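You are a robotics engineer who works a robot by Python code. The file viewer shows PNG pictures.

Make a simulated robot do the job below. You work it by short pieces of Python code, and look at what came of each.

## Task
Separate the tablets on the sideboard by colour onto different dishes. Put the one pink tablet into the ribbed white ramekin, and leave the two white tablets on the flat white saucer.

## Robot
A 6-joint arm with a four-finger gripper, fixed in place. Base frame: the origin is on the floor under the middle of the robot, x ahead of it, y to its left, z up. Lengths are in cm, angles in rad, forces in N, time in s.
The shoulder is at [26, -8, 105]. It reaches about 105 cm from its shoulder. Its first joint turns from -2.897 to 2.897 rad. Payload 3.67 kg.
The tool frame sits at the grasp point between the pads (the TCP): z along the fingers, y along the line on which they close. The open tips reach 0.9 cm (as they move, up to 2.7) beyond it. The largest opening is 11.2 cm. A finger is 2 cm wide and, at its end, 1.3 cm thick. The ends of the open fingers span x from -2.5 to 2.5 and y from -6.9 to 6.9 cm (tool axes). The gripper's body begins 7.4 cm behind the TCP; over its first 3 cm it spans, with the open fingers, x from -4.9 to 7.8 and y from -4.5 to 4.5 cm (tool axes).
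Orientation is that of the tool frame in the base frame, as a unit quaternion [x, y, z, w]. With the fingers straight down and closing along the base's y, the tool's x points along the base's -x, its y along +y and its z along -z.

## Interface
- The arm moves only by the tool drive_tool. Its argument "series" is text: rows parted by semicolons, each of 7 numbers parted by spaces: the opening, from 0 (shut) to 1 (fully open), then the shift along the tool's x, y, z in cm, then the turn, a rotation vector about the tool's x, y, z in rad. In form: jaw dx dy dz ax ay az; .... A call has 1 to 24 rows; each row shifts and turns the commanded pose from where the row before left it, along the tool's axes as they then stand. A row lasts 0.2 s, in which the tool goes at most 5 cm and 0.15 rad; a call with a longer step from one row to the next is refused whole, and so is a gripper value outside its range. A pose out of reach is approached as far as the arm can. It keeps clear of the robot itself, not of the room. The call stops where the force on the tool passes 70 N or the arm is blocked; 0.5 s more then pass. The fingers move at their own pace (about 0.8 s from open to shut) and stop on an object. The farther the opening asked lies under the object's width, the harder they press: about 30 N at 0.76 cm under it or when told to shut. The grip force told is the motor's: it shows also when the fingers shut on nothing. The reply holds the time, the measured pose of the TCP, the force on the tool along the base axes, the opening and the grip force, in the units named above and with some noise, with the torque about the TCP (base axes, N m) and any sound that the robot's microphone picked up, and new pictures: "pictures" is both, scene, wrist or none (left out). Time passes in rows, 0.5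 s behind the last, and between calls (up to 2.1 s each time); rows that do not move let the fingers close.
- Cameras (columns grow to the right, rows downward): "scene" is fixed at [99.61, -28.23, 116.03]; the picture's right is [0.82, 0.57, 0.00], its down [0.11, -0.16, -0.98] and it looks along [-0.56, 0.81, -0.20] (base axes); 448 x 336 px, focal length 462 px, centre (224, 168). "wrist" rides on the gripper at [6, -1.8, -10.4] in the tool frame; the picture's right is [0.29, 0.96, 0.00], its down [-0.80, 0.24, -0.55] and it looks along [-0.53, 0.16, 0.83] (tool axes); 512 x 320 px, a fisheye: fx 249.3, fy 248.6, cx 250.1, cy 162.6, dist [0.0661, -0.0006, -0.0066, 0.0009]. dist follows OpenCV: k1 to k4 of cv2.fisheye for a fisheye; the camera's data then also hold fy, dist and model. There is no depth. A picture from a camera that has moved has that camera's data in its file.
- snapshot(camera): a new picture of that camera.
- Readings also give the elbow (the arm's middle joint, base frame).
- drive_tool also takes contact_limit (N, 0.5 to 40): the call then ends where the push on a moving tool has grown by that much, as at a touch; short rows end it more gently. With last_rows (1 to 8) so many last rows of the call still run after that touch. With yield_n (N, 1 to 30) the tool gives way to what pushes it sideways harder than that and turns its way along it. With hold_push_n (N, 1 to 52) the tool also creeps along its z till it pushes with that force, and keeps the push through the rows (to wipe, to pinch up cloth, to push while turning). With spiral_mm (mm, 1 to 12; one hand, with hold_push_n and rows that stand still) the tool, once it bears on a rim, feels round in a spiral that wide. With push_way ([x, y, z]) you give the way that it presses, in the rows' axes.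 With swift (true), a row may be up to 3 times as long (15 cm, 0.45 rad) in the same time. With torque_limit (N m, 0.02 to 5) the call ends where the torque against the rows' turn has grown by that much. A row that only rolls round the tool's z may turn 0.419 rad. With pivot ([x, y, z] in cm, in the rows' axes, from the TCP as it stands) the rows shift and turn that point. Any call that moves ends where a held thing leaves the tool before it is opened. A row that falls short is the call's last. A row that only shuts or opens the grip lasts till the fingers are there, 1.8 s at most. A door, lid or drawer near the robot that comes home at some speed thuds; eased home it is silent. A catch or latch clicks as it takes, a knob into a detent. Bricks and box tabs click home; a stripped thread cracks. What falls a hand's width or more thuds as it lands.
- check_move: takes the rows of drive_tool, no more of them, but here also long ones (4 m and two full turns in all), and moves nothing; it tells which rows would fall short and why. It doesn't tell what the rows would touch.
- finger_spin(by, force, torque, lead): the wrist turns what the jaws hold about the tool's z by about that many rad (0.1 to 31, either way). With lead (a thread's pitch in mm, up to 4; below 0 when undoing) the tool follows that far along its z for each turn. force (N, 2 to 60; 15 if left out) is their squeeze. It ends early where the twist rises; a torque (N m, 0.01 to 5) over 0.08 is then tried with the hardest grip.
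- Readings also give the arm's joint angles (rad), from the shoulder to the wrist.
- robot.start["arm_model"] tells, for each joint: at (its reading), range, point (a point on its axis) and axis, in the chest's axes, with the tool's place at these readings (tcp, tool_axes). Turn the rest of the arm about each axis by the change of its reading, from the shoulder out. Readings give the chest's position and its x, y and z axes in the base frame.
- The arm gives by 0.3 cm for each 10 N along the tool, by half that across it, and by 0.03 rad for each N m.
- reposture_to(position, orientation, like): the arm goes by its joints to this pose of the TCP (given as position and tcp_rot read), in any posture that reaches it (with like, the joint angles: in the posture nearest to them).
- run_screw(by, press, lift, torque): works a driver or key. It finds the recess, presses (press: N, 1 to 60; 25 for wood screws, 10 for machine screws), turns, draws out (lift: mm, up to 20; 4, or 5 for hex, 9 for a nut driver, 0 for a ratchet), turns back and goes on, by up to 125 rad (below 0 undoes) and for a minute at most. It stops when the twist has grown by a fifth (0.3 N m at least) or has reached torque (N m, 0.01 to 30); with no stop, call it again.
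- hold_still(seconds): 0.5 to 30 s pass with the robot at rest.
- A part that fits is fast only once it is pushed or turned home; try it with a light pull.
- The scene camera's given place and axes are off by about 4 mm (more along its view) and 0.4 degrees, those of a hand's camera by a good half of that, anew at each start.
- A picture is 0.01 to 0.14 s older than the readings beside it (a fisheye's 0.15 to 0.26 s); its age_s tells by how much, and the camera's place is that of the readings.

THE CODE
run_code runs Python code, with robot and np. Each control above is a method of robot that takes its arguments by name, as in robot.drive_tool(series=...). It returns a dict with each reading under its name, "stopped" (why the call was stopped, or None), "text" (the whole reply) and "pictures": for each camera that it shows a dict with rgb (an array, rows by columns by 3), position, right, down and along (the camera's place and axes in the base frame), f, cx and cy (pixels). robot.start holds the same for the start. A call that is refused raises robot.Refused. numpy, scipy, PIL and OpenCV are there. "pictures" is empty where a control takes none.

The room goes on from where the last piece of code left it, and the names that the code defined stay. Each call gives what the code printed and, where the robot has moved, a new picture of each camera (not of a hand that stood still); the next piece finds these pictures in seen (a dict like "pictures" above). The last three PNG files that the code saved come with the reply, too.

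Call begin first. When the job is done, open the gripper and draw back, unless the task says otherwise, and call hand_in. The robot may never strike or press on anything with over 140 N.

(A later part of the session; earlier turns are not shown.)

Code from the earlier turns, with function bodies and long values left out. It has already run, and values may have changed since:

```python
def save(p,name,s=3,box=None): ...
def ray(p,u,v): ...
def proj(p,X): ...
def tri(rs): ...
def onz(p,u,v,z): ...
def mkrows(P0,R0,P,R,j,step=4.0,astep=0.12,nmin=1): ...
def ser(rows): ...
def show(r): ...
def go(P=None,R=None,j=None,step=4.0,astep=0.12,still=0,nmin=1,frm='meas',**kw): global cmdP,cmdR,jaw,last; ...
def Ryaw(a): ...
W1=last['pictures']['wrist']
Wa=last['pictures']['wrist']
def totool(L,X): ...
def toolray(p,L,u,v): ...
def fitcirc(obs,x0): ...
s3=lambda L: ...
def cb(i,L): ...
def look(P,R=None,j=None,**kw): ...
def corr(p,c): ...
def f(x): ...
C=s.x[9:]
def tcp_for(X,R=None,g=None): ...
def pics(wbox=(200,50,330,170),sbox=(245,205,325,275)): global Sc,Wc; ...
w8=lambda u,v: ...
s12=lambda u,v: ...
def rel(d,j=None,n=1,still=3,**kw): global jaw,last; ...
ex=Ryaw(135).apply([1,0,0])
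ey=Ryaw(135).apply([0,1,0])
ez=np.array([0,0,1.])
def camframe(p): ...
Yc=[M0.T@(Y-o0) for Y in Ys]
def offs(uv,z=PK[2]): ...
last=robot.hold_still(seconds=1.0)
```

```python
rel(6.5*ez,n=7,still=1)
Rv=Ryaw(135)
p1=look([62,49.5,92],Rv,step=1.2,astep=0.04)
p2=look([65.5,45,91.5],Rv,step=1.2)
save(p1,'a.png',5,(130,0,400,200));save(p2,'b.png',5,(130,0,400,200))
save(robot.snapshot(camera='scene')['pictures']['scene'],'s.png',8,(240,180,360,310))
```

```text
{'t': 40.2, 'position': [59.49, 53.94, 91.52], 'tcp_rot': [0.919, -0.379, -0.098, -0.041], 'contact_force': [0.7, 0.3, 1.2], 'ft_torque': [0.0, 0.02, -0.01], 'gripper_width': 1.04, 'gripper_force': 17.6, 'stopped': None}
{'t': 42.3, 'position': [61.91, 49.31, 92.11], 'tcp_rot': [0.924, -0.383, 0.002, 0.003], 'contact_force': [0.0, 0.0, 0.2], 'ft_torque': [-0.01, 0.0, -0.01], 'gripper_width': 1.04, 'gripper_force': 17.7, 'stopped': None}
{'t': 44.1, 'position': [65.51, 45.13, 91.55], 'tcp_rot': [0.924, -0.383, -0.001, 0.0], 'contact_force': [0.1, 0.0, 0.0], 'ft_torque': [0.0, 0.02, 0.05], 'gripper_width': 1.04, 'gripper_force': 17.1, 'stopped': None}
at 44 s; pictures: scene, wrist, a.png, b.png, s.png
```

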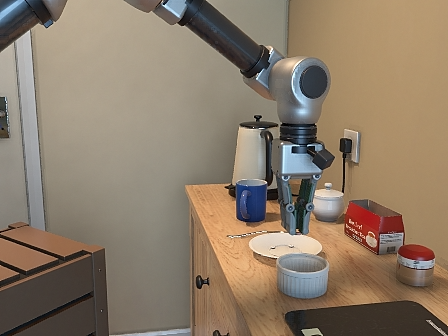

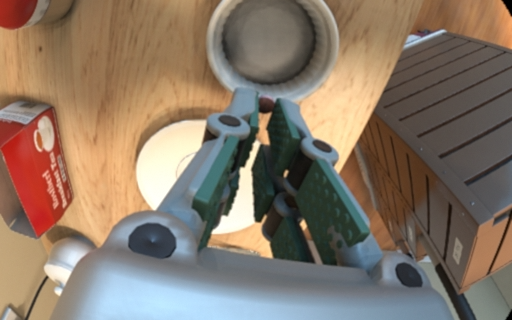

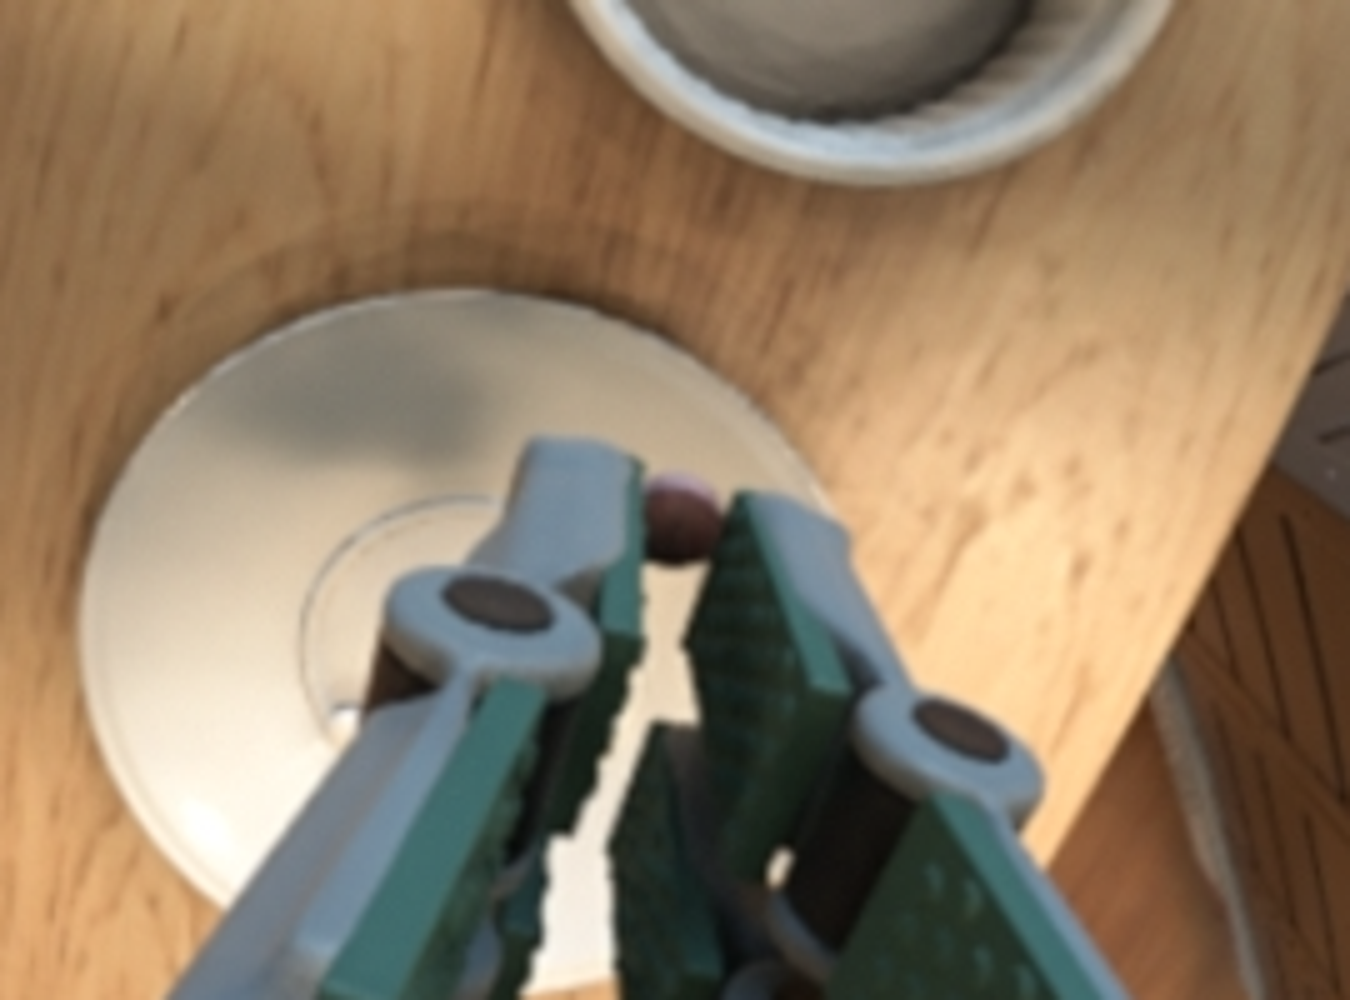

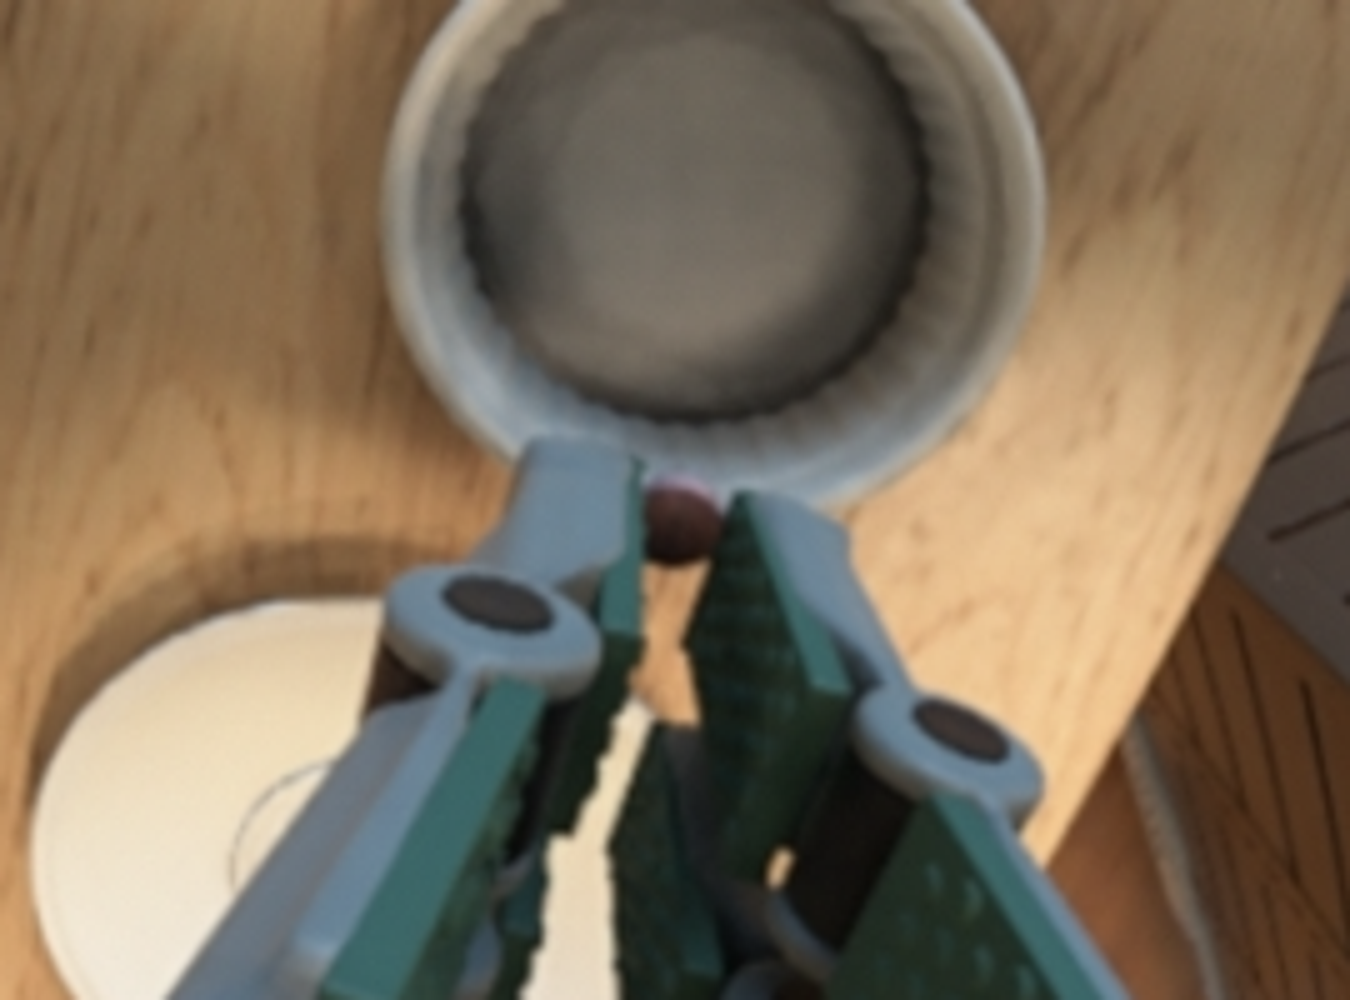

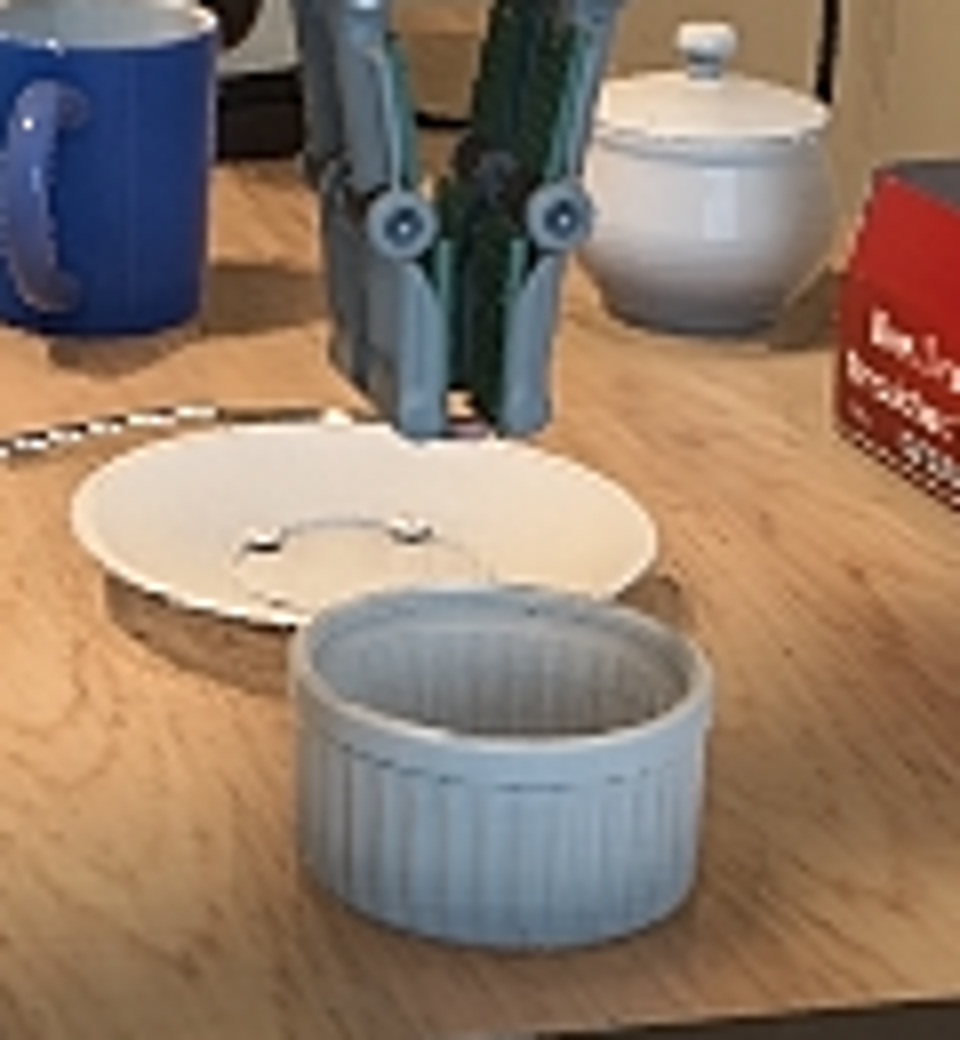

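```python
s5=lambda L:[(130+u/5-.5,v/5-.5) for u,v in L]
oo=[(corr(W1,C),s3([(500,409),(626,510),(550,584),(430,512),(590,445)])),(corr(Wa,C),s3([(248,495),(335,419),(400,638),(290,590),(450,470)])),
 (corr(p1,C),s5([(570,0),(880,187),(1175,0),(700,132),(1060,135)])),(corr(p2,C),s5([(383,200),(1048,210),(458,0),(970,0),(450,410),(960,435)]))]
rim,e=fitcirc(oo,[69,41,85,4.5]);print('rim',rim,e)
print('floor',fitcirc([(corr(p1,C),s5([(840,122),(1035,10),(700,85)])),(corr(p2,C),s5([(460,210),(932,200),(700,424),(535,360),(860,360),(545,10)])),(corr(Wa,C),s3([(322,460),(440,560),(360,535)]))],[69,41,80.6,3.5]))
for uv in [(410,200),(1020,210),(440,200),(985,210)]:
    X=onz(corr(p2,C),*s5([uv])[0],rim[2]-(0 if uv[0] in(410,1020) else 0.9));print(np.hypot(*(X[:2]-rim[:2])))
# finger centre in the camera-based frame
o,M=camframe(corr(p2,C));Ym=o+M@np.mean(Yc,0);print('corner mid',Ym,'tcp',last['position'])
```

```text
rim [68.549 41.891 84.531  4.493] 0.19651830710088625
floor (array([68.591, 41.948, 80.938,  3.75 ]), np.float64(0.38055196906510647))
4.050041063661528
4.187777155639217
3.751355135822462
3.9520393639816604
corner mid [67.075 43.379 88.747] tcp [65.51, 45.13, 91.55]
at 44 s; pictures: none, as the robot has not moved
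```

```python
fc=Ym-2.5*ex
rel([rim[0]-fc[0],rim[1]-fc[1],0],n=5,still=2)
rel(-5.0*ez,n=10,still=2,contact_limit=3)
pics((170,20,370,190),(260,200,345,305))
o,M=camframe(corr(Wc,C));Ym=o+M@np.mean(Yc,0);print('centre',Ym-2.5*ex,rim)
```

```text
{'t': 45.7, 'position': [68.82, 41.86, 91.47], 'tcp_rot': [0.924, -0.383, -0.001, 0.0], 'contact_force': [-0.2, 0.3, 0.2], 'ft_torque': [-0.01, 0.01, -0.01], 'gripper_width': 1.04, 'gripper_force': 16.9, 'stopped': None}
{'t': 48.3, 'position': [68.56, 41.74, 86.6], 'tcp_rot': [0.924, -0.383, -0.001, 0.0], 'contact_force': [1.3, -0.2, 0.3], 'ft_torque': [0.0, -0.01, 0.03], 'gripper_width': 1.04, 'gripper_force': 17.1, 'stopped': None}
centre [68.561 41.9   83.82 ] [68.549 41.891 84.531  4.493]
at 48 s; pictures: scene, wrist, w.png, s.png
```

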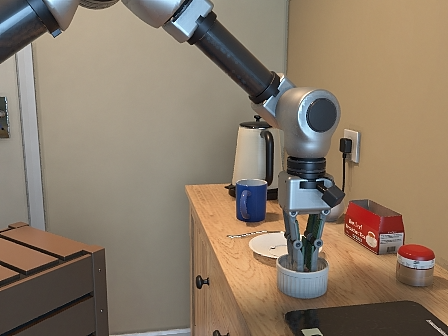

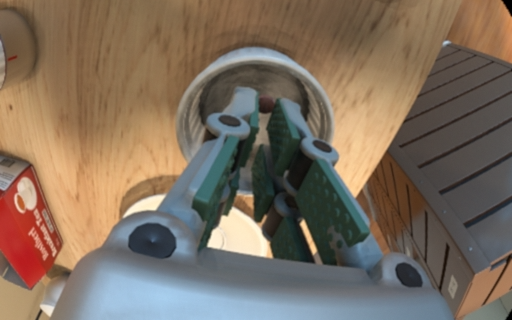

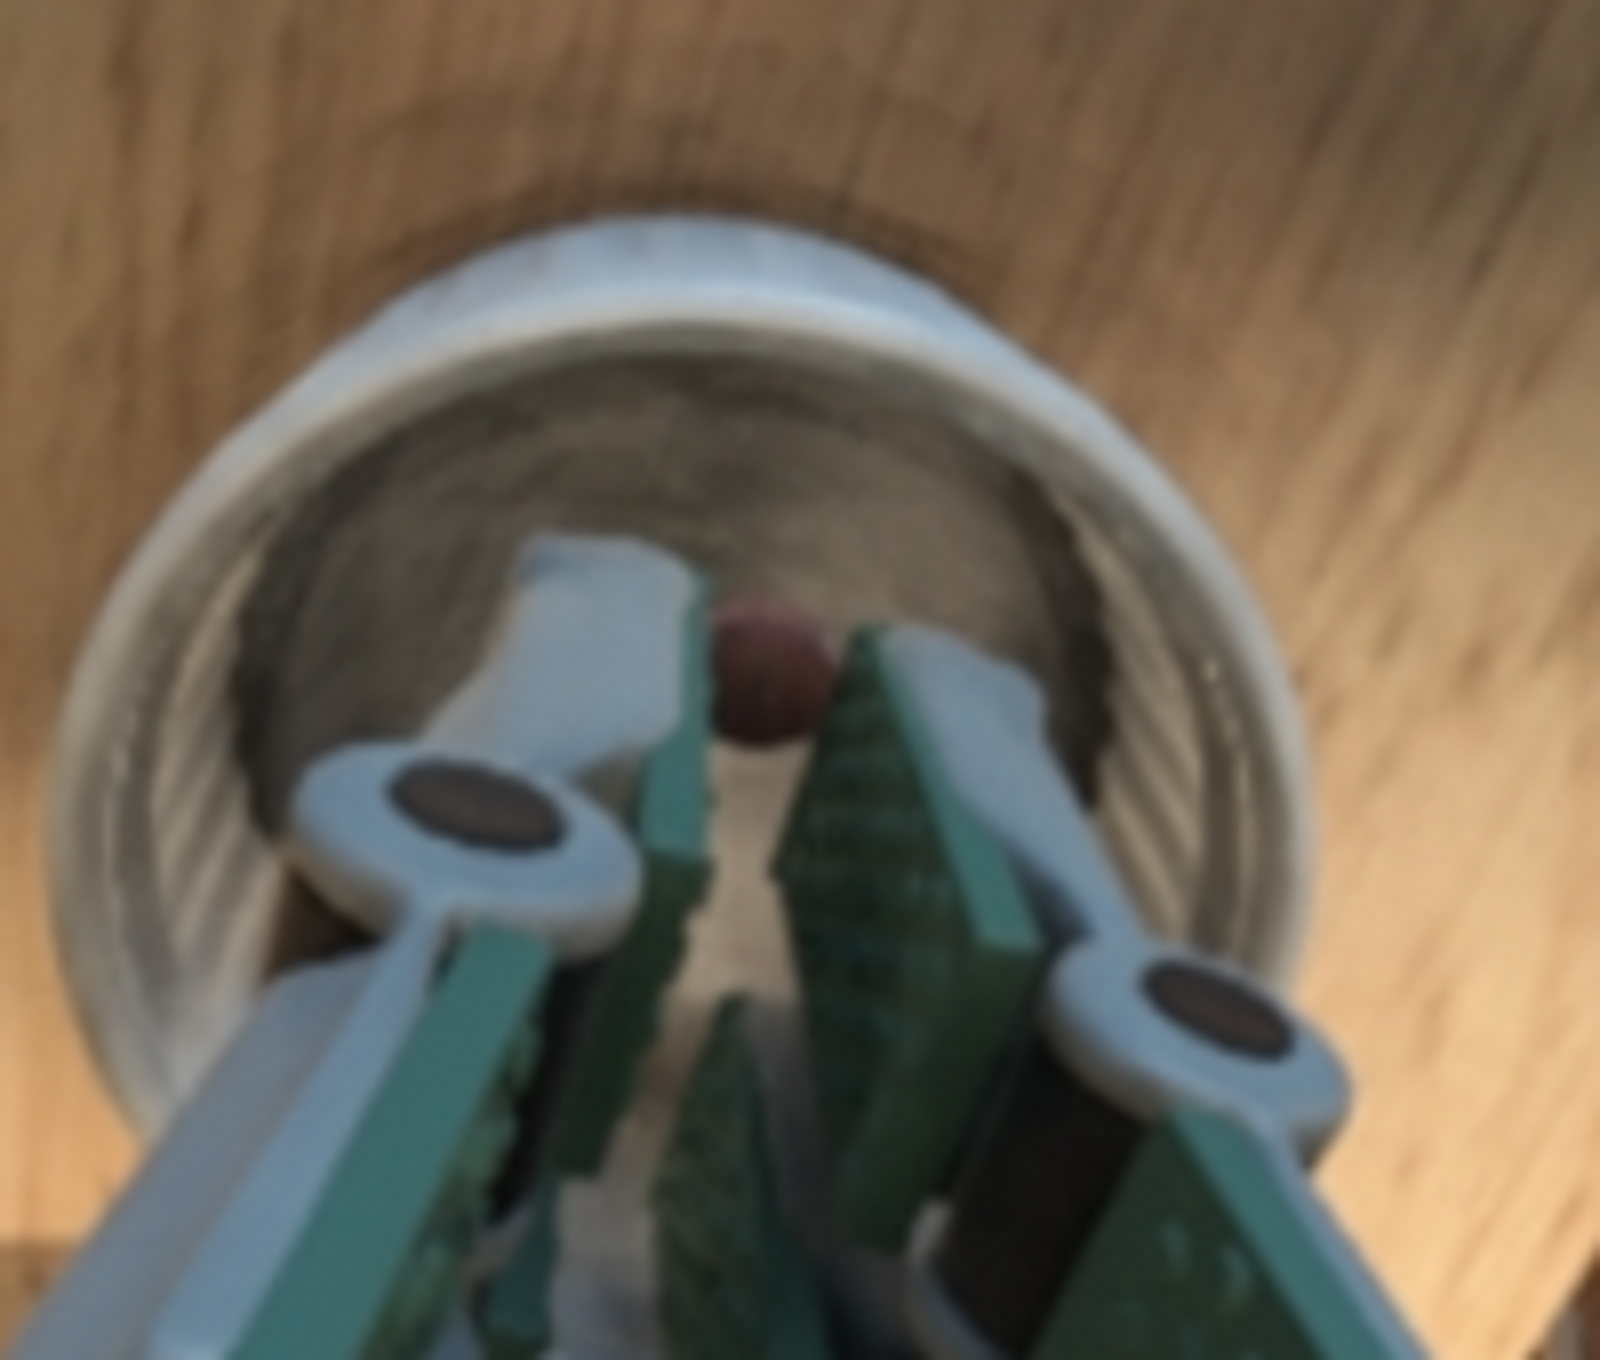

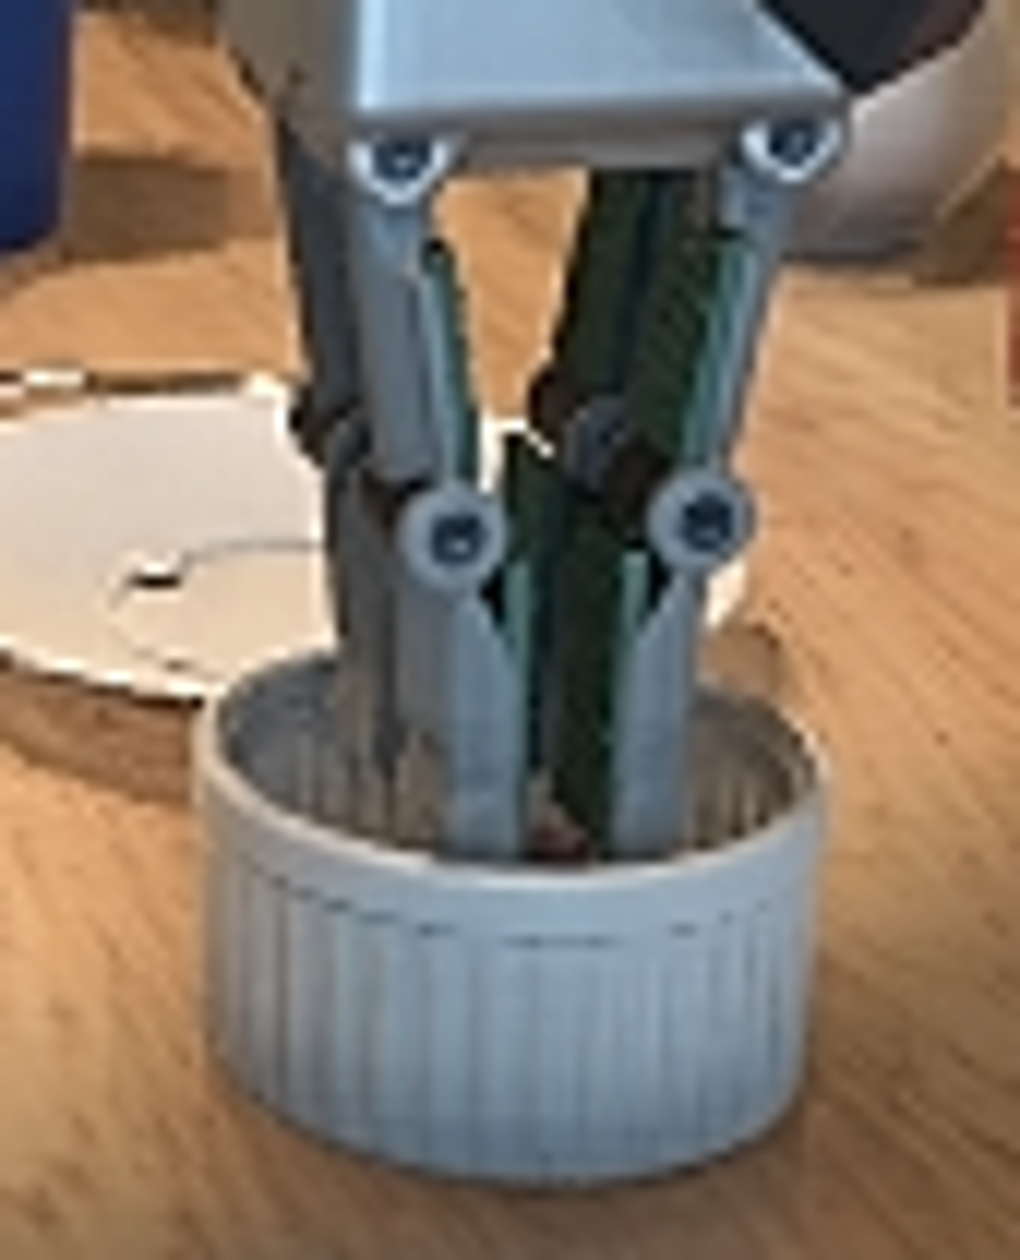

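```python
r=rel(-2.2*ez,n=8,still=1,contact_limit=3)
if not r['stopped']: r=rel(-1.4*ez,n=22,still=0,contact_limit=2.5)
pics((170,20,370,190),(260,200,345,305))
o,M=camframe(corr(Wc,C));Ym=o+M@np.mean(Yc,0);print('centre',Ym-2.5*ex)
```

```text
{'t': 50.3, 'position': [68.85, 41.76, 84.36], 'tcp_rot': [0.924, -0.383, -0.001, 0.0], 'contact_force': [0.4, -0.8, 0.4], 'ft_torque': [0.02, 0.05, 0.0], 'gripper_width': 1.04, 'gripper_force': 17.0, 'stopped': None}
{'t': 52.8, 'position': [68.74, 41.91, 83.7], 'tcp_rot': [0.924, -0.383, -0.001, 0.0], 'contact_force': [-1.7, 0.2, 0.8], 'ft_torque': [-0.01, -0.03, 0.02], 'gripper_width': 1.04, 'gripper_force': 16.7, 'stopped': "stopped in row 10: the force on the tool changed by as much as was asked; the commanded pose now lies on the row's line, as far along as the tool got"}
centre [68.668 42.009 81.058]
at 53 s; pictures: scene, wrist, w.png, s.png
```

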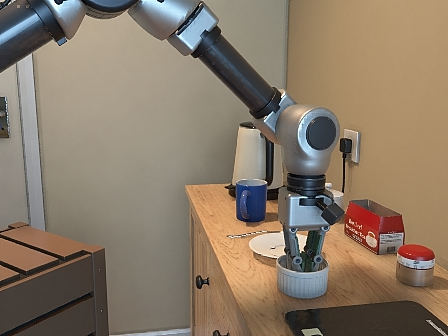

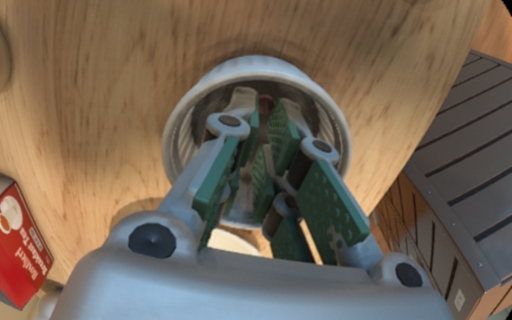

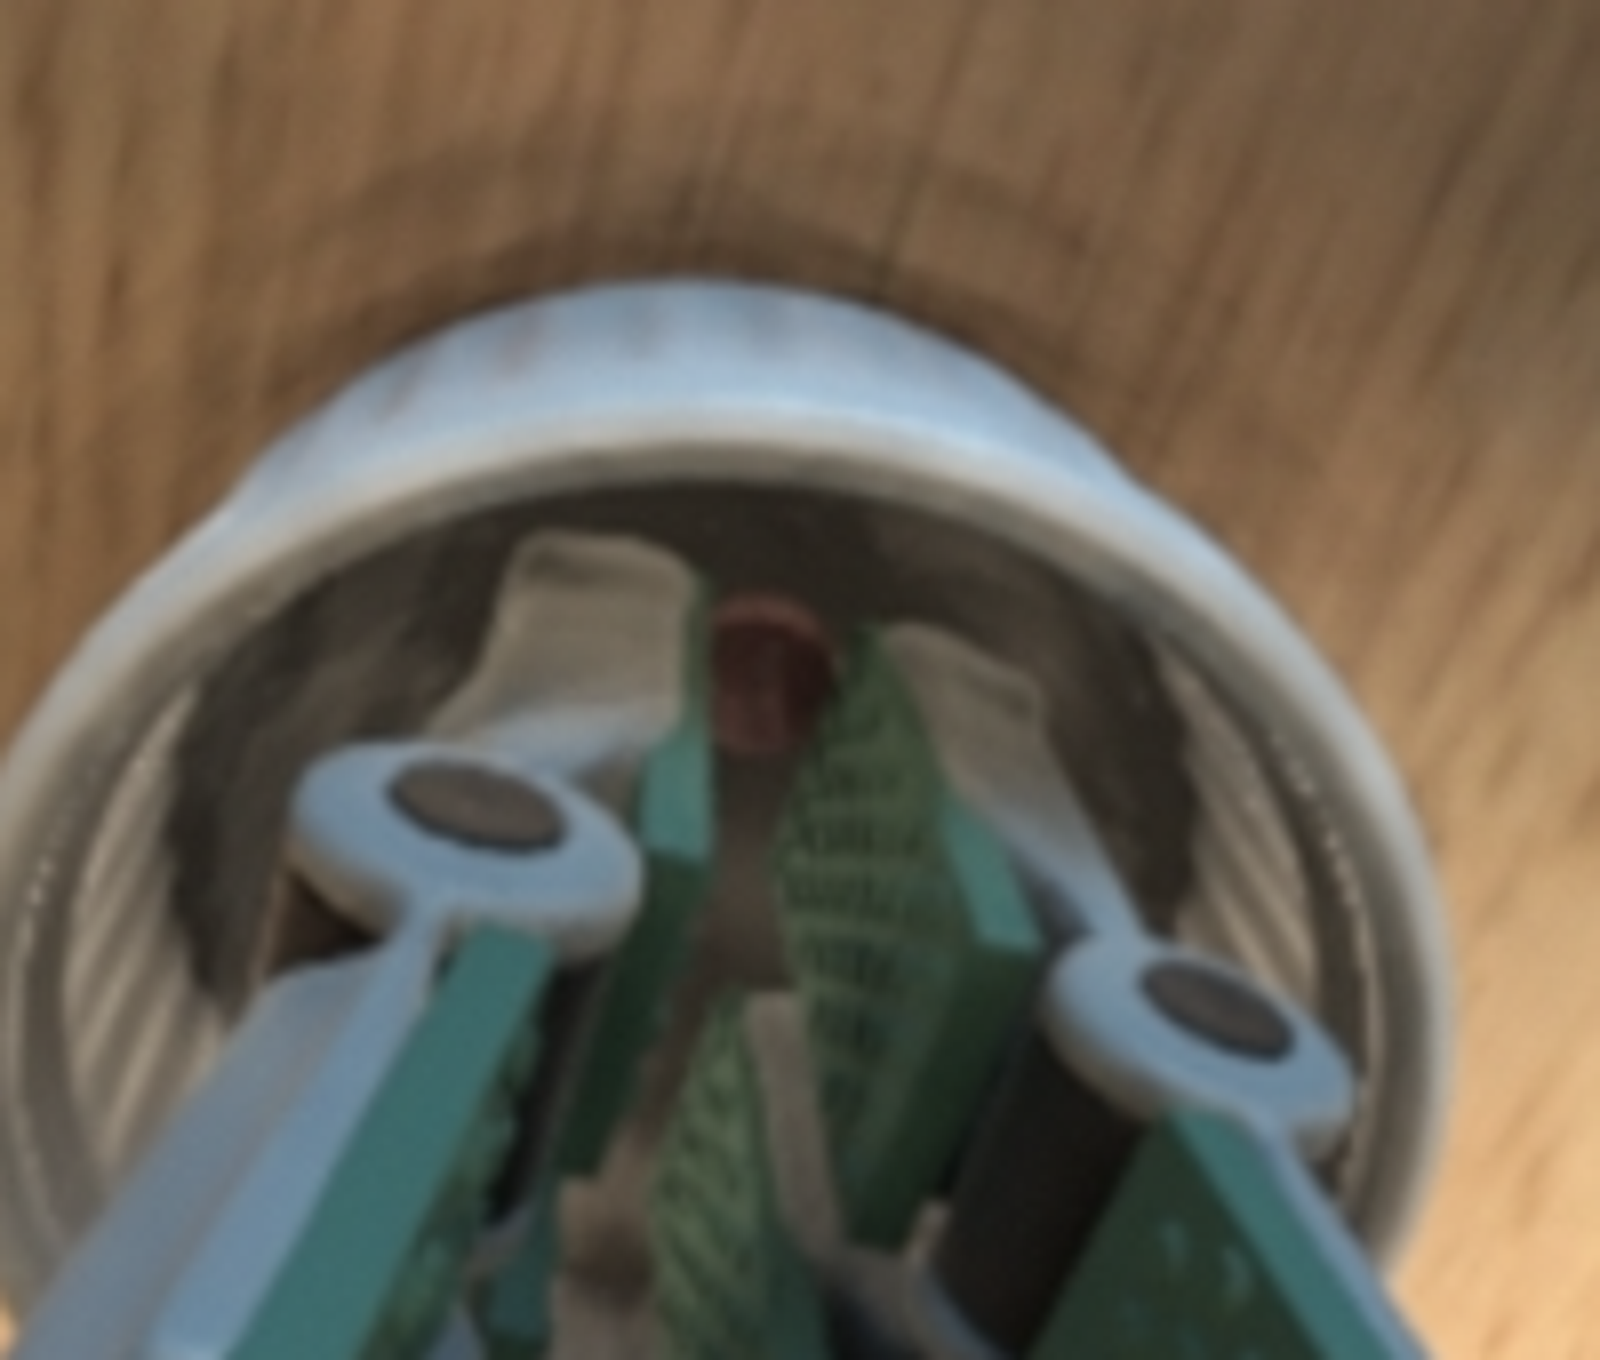

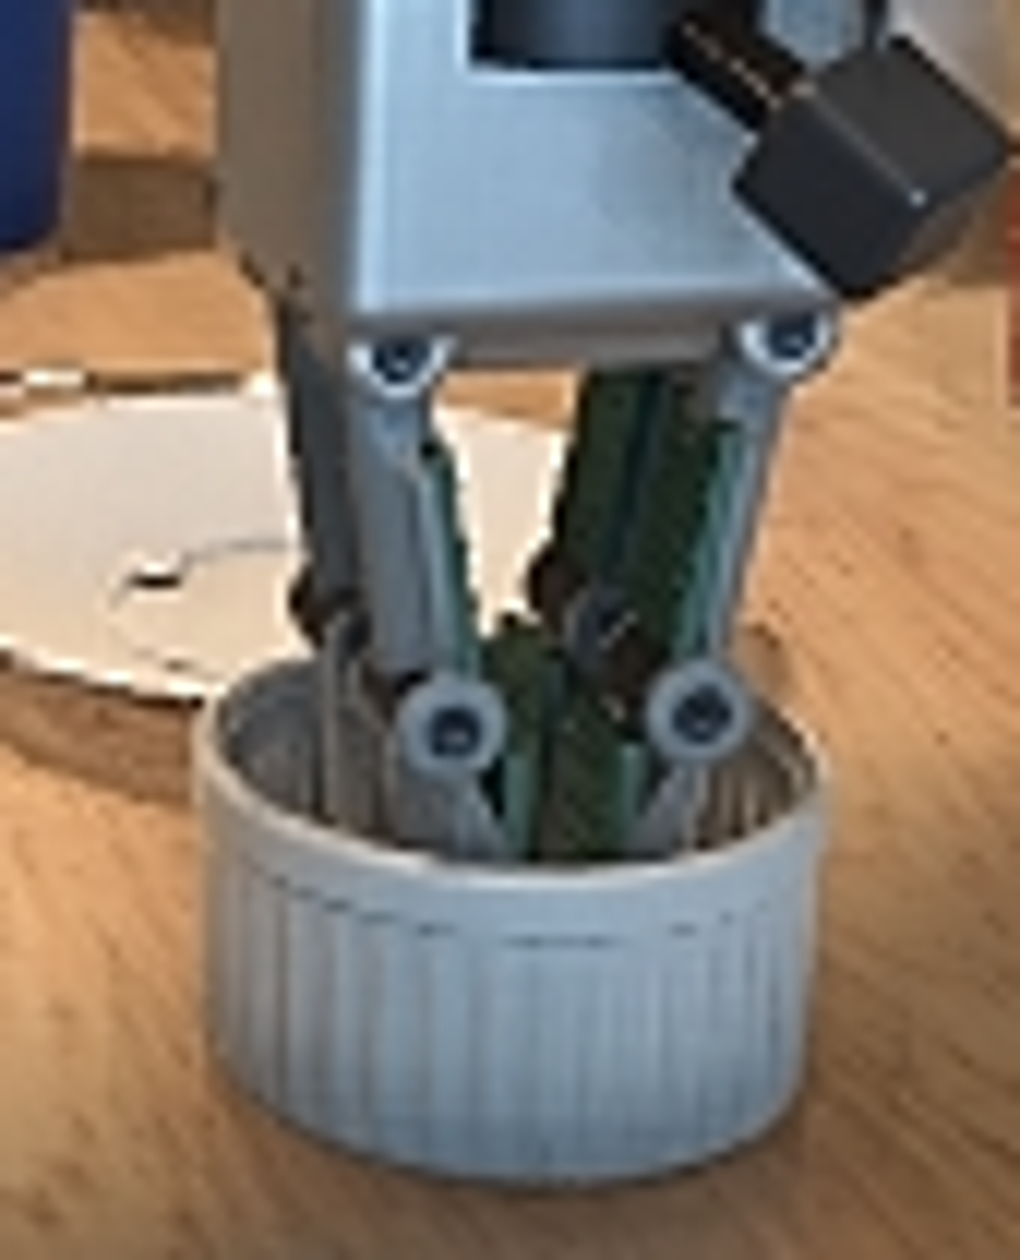

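```python
rel(0.08*ez,still=1)
rel([0,0,0],j=1.7/11.2,still=5)
rel(1.2*ez,n=5,still=2)
pics((170,20,370,190),(260,200,345,305))
```

```text
{'t': 53.3, 'position': [68.76, 41.93, 83.71], 'tcp_rot': [0.924, -0.383, -0.001, 0.0], 'contact_force': [0.4, 0.9, -0.1], 'ft_torque': [0.02, -0.02, -0.02], 'gripper_width': 1.04, 'gripper_force': 17.3, 'stopped': None}
{'t': 55.1, 'position': [68.73, 41.86, 83.73], 'tcp_rot': [0.924, -0.383, 0.001, -0.002], 'contact_force': [0.1, -0.3, 0.5], 'ft_torque': [-0.01, -0.03, 0.0], 'gripper_width': 1.67, 'gripper_force': 0.2, 'stopped': None}
{'t': 56.6, 'position': [68.7, 41.84, 85.02], 'tcp_rot': [0.924, -0.383, 0.001, -0.002], 'contact_force': [0.0, -0.2, -0.4], 'ft_torque': [-0.02, -0.01, 0.02], 'gripper_width': 1.67, 'gripper_force': 0.0, 'stopped': None}
at 57 s; pictures: scene, wrist, w.png, s.png
```

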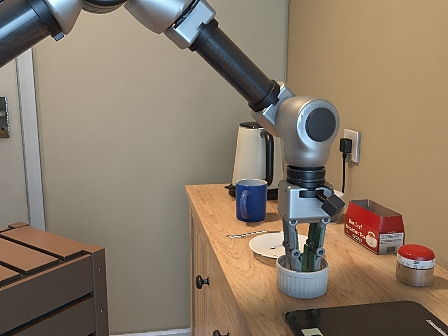

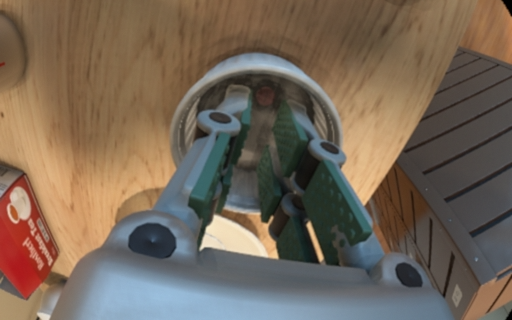

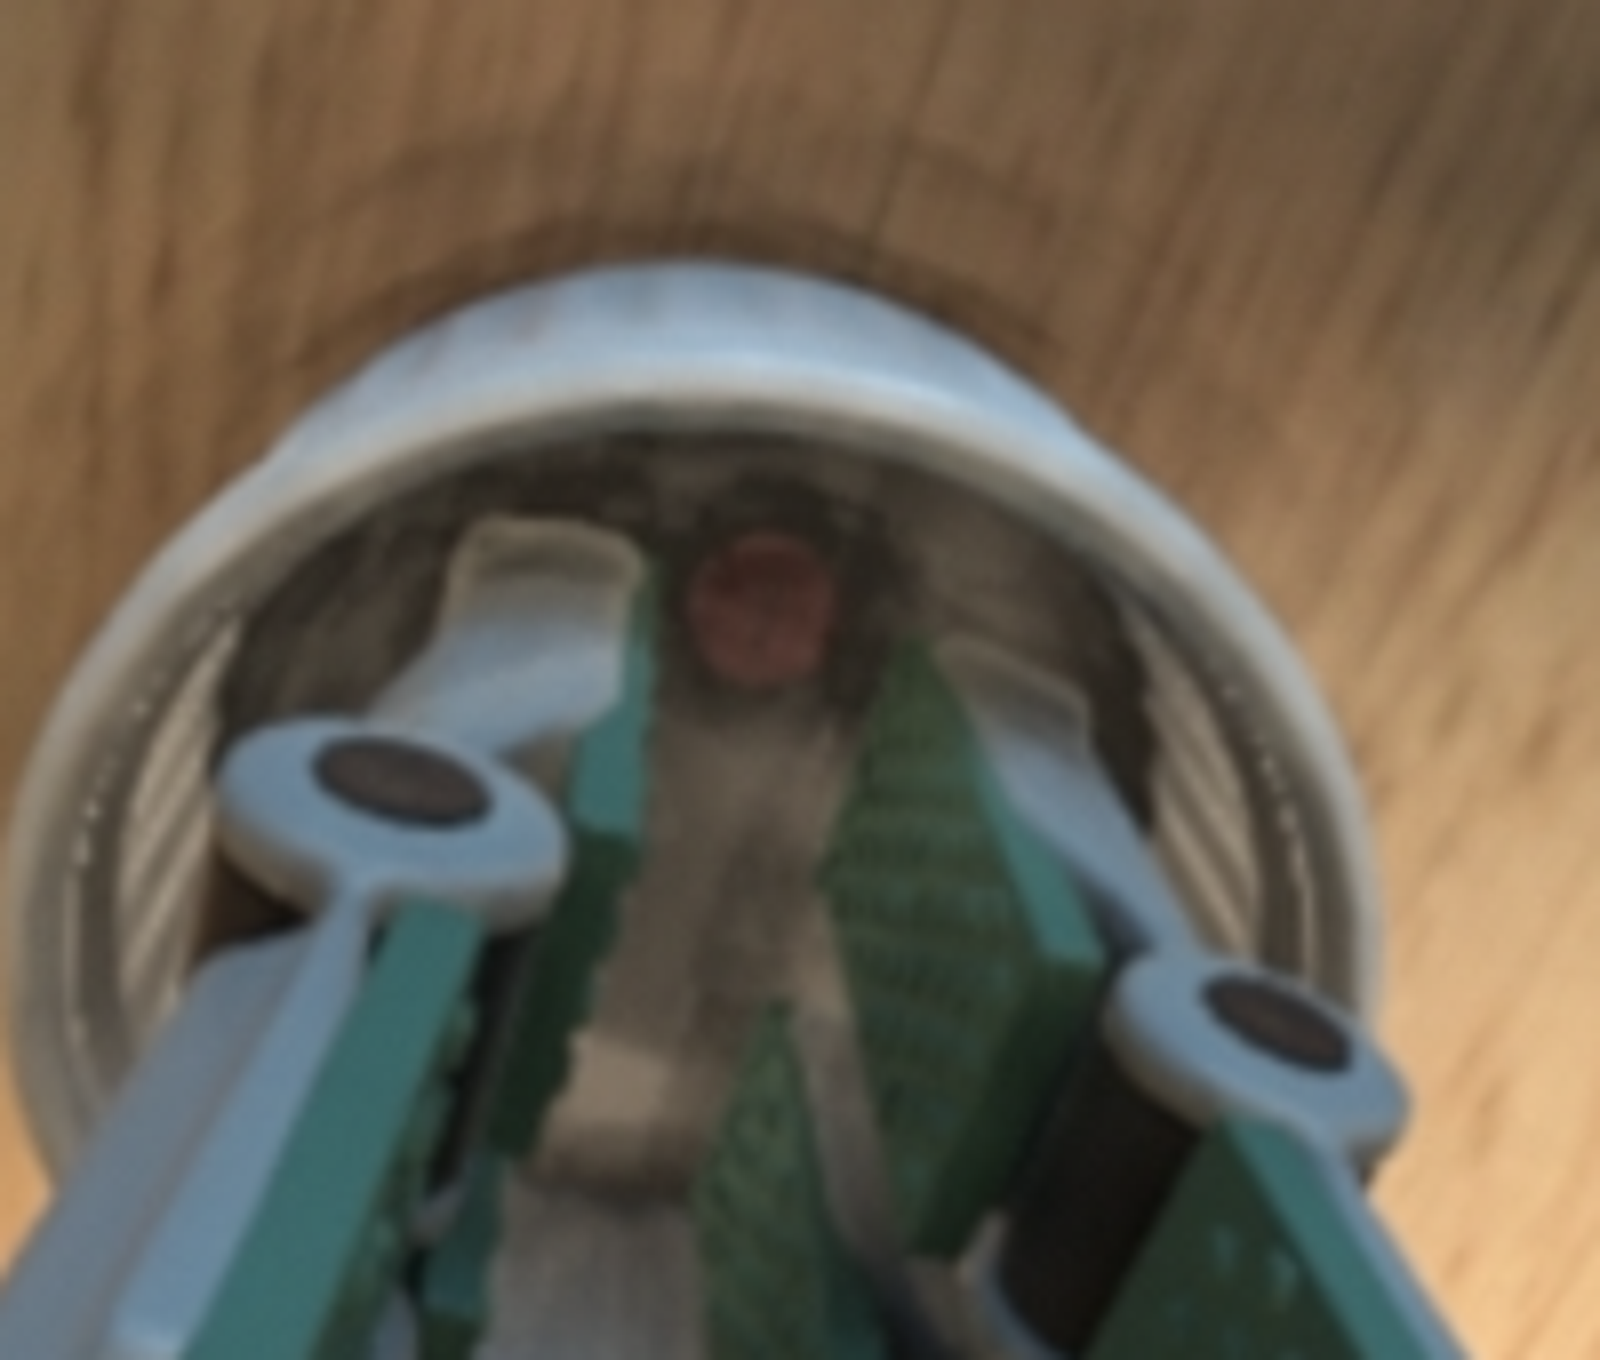

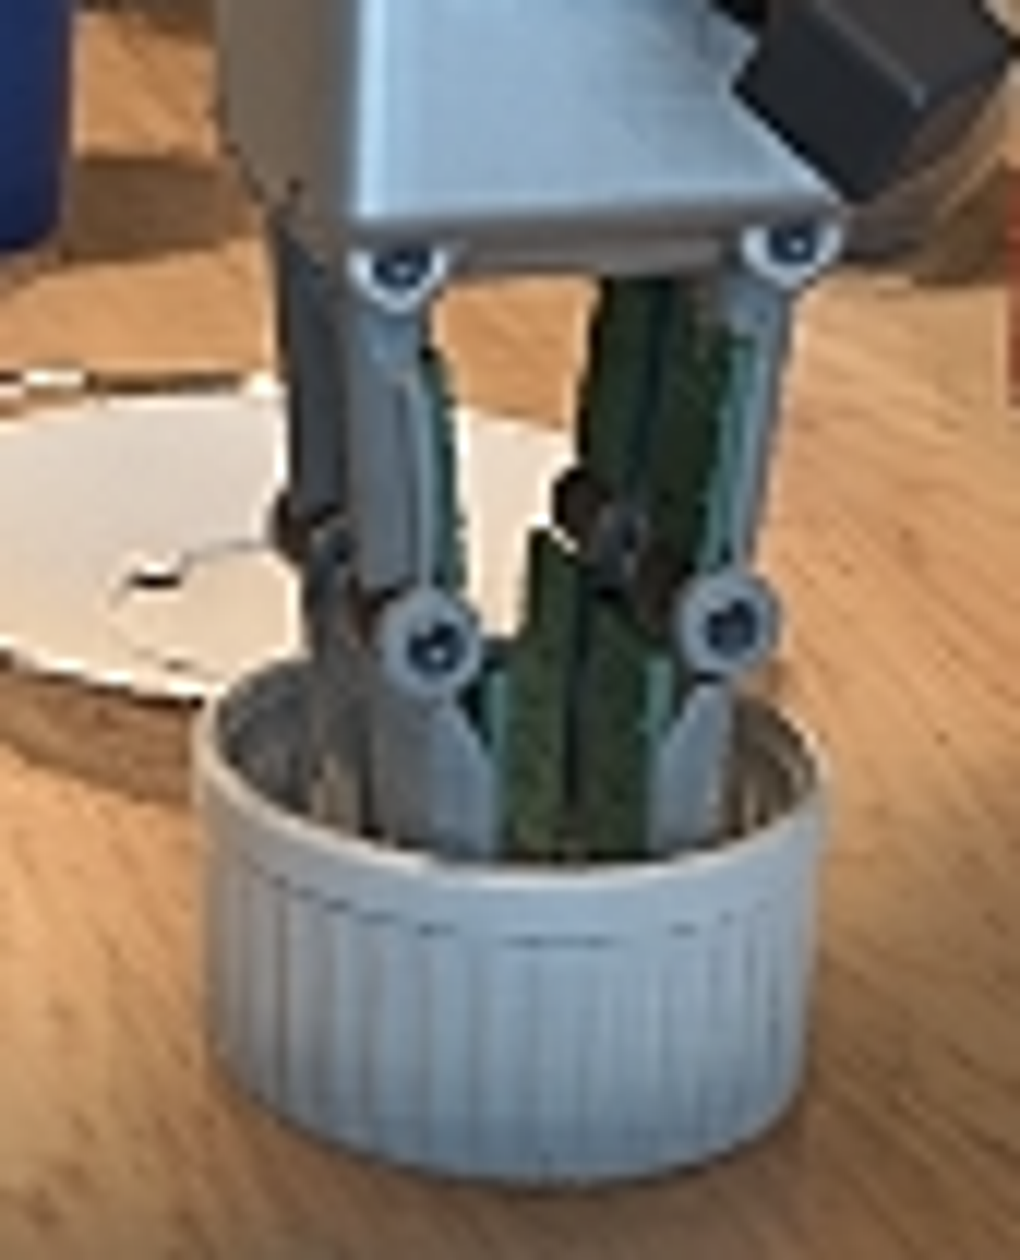

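```python
rel(10*ez,n=7,still=1)
go([64.5,46,97],Rv,j=1.0,step=2,still=5)
p=robot.snapshot(camera='wrist')['pictures']['wrist'];save(p,'a.png',5,(130,0,400,240))
go([60,38,112],Rv,step=3,still=3)
save(robot.snapshot(camera='scene')['pictures']['scene'],'s.png',5,(200,170,448,336))
```

```text
{'t': 58.4, 'position': [68.66, 41.61, 95.18], 'tcp_rot': [0.924, -0.383, 0.0, -0.004], 'contact_force': [0.0, 0.3, -0.4], 'ft_torque': [-0.01, 0.0, -0.02], 'gripper_width': 1.67, 'gripper_force': 0.0, 'stopped': None}
{'t': 60.3, 'position': [64.64, 46.2, 96.97], 'tcp_rot': [0.924, -0.382, 0.0, 0.003], 'contact_force': [0.3, 0.4, 0.0], 'ft_torque': [-0.02, 0.01, 0.03], 'gripper_width': 11.16, 'gripper_force': 0.0, 'stopped': None}
{'t': 62.2, 'position': [59.77, 37.77, 111.87], 'tcp_rot': [0.923, -0.384, 0.0, 0.002], 'contact_force': [-1.0, -0.5, -0.5], 'ft_torque': [0.04, -0.02, 0.02], 'gripper_width': 11.16, 'gripper_force': 0.0, 'stopped': None}
at 62 s; pictures: scene, wrist, a.png, s.png
```

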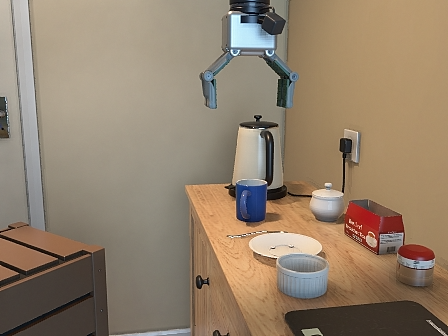

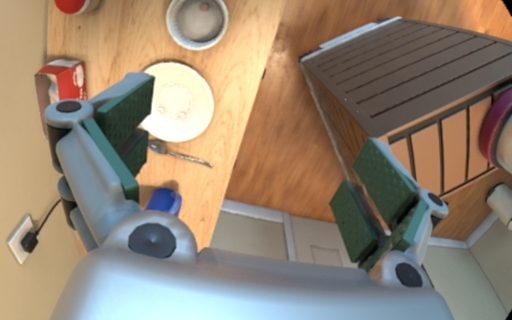

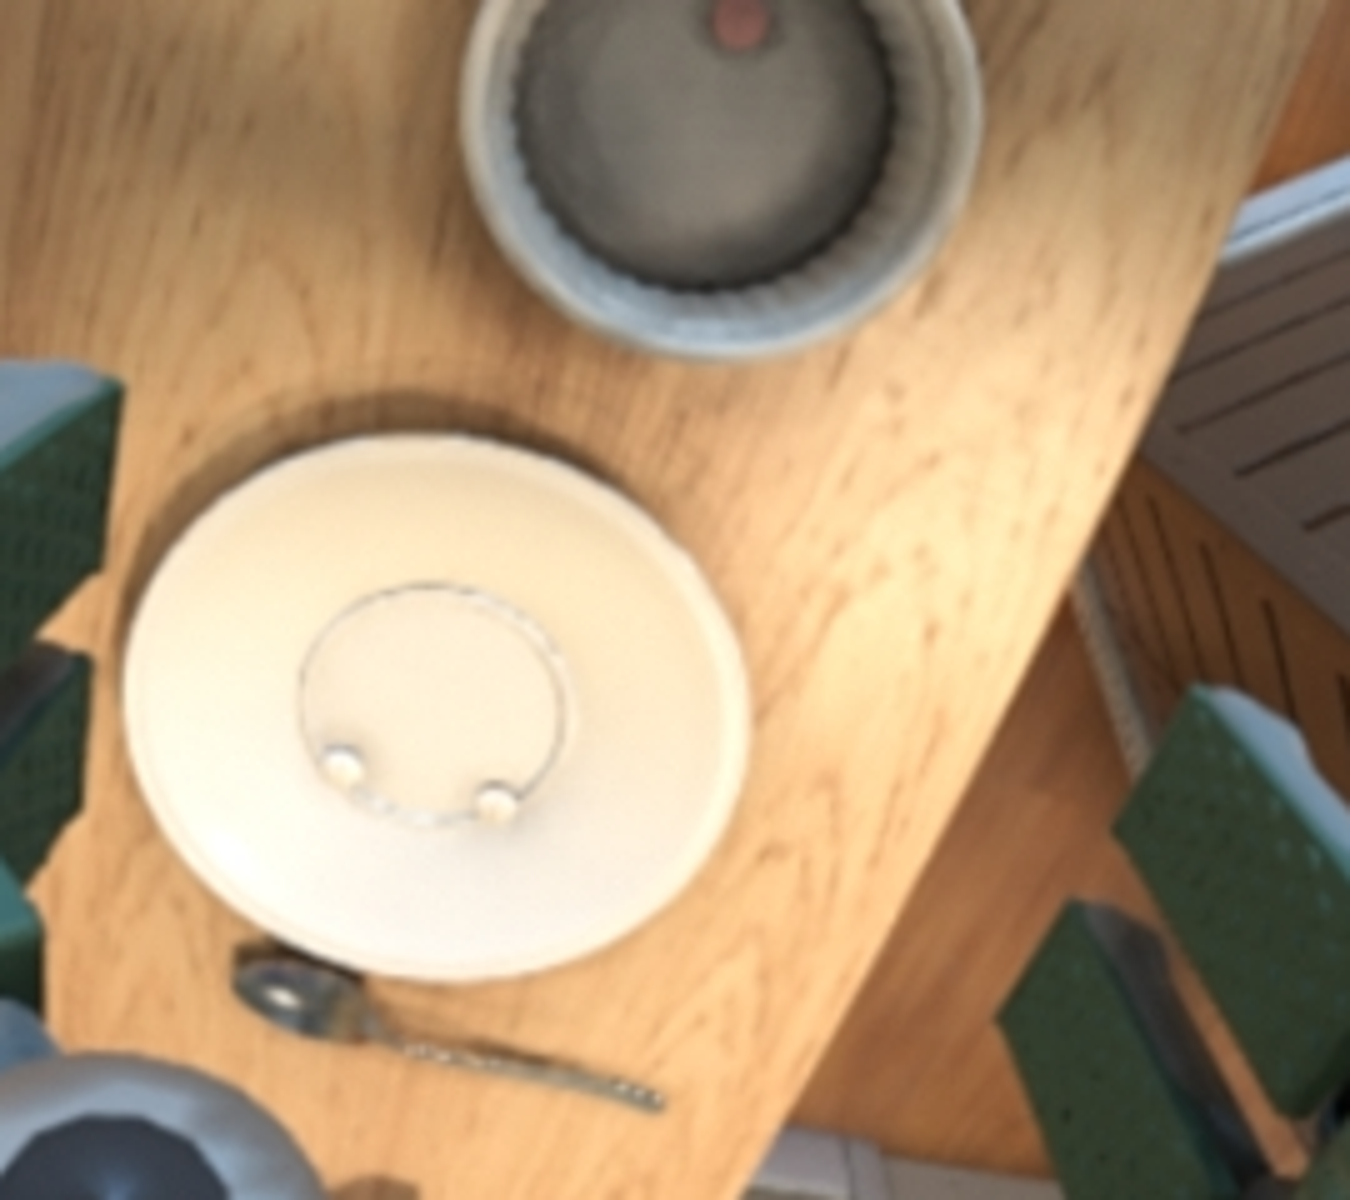

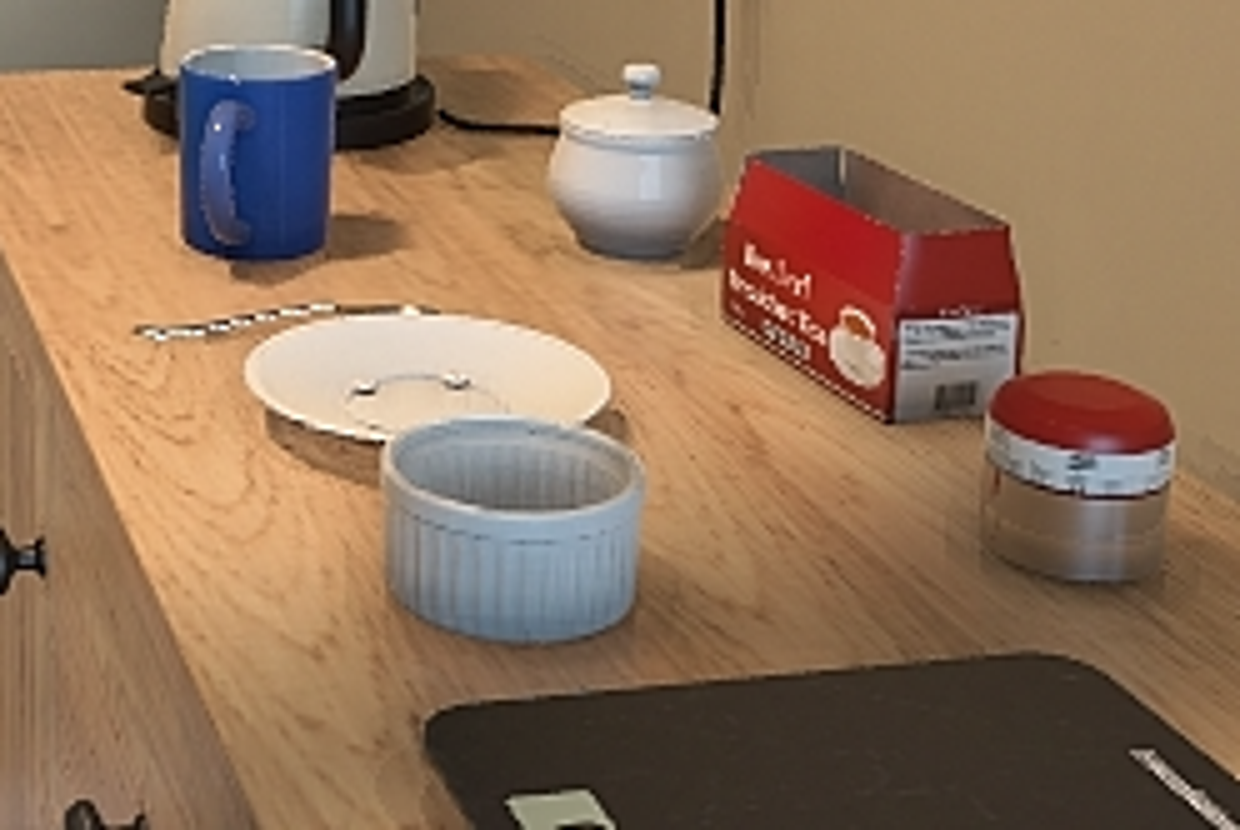

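Request:
hand_in()

```text
Handed in.
```

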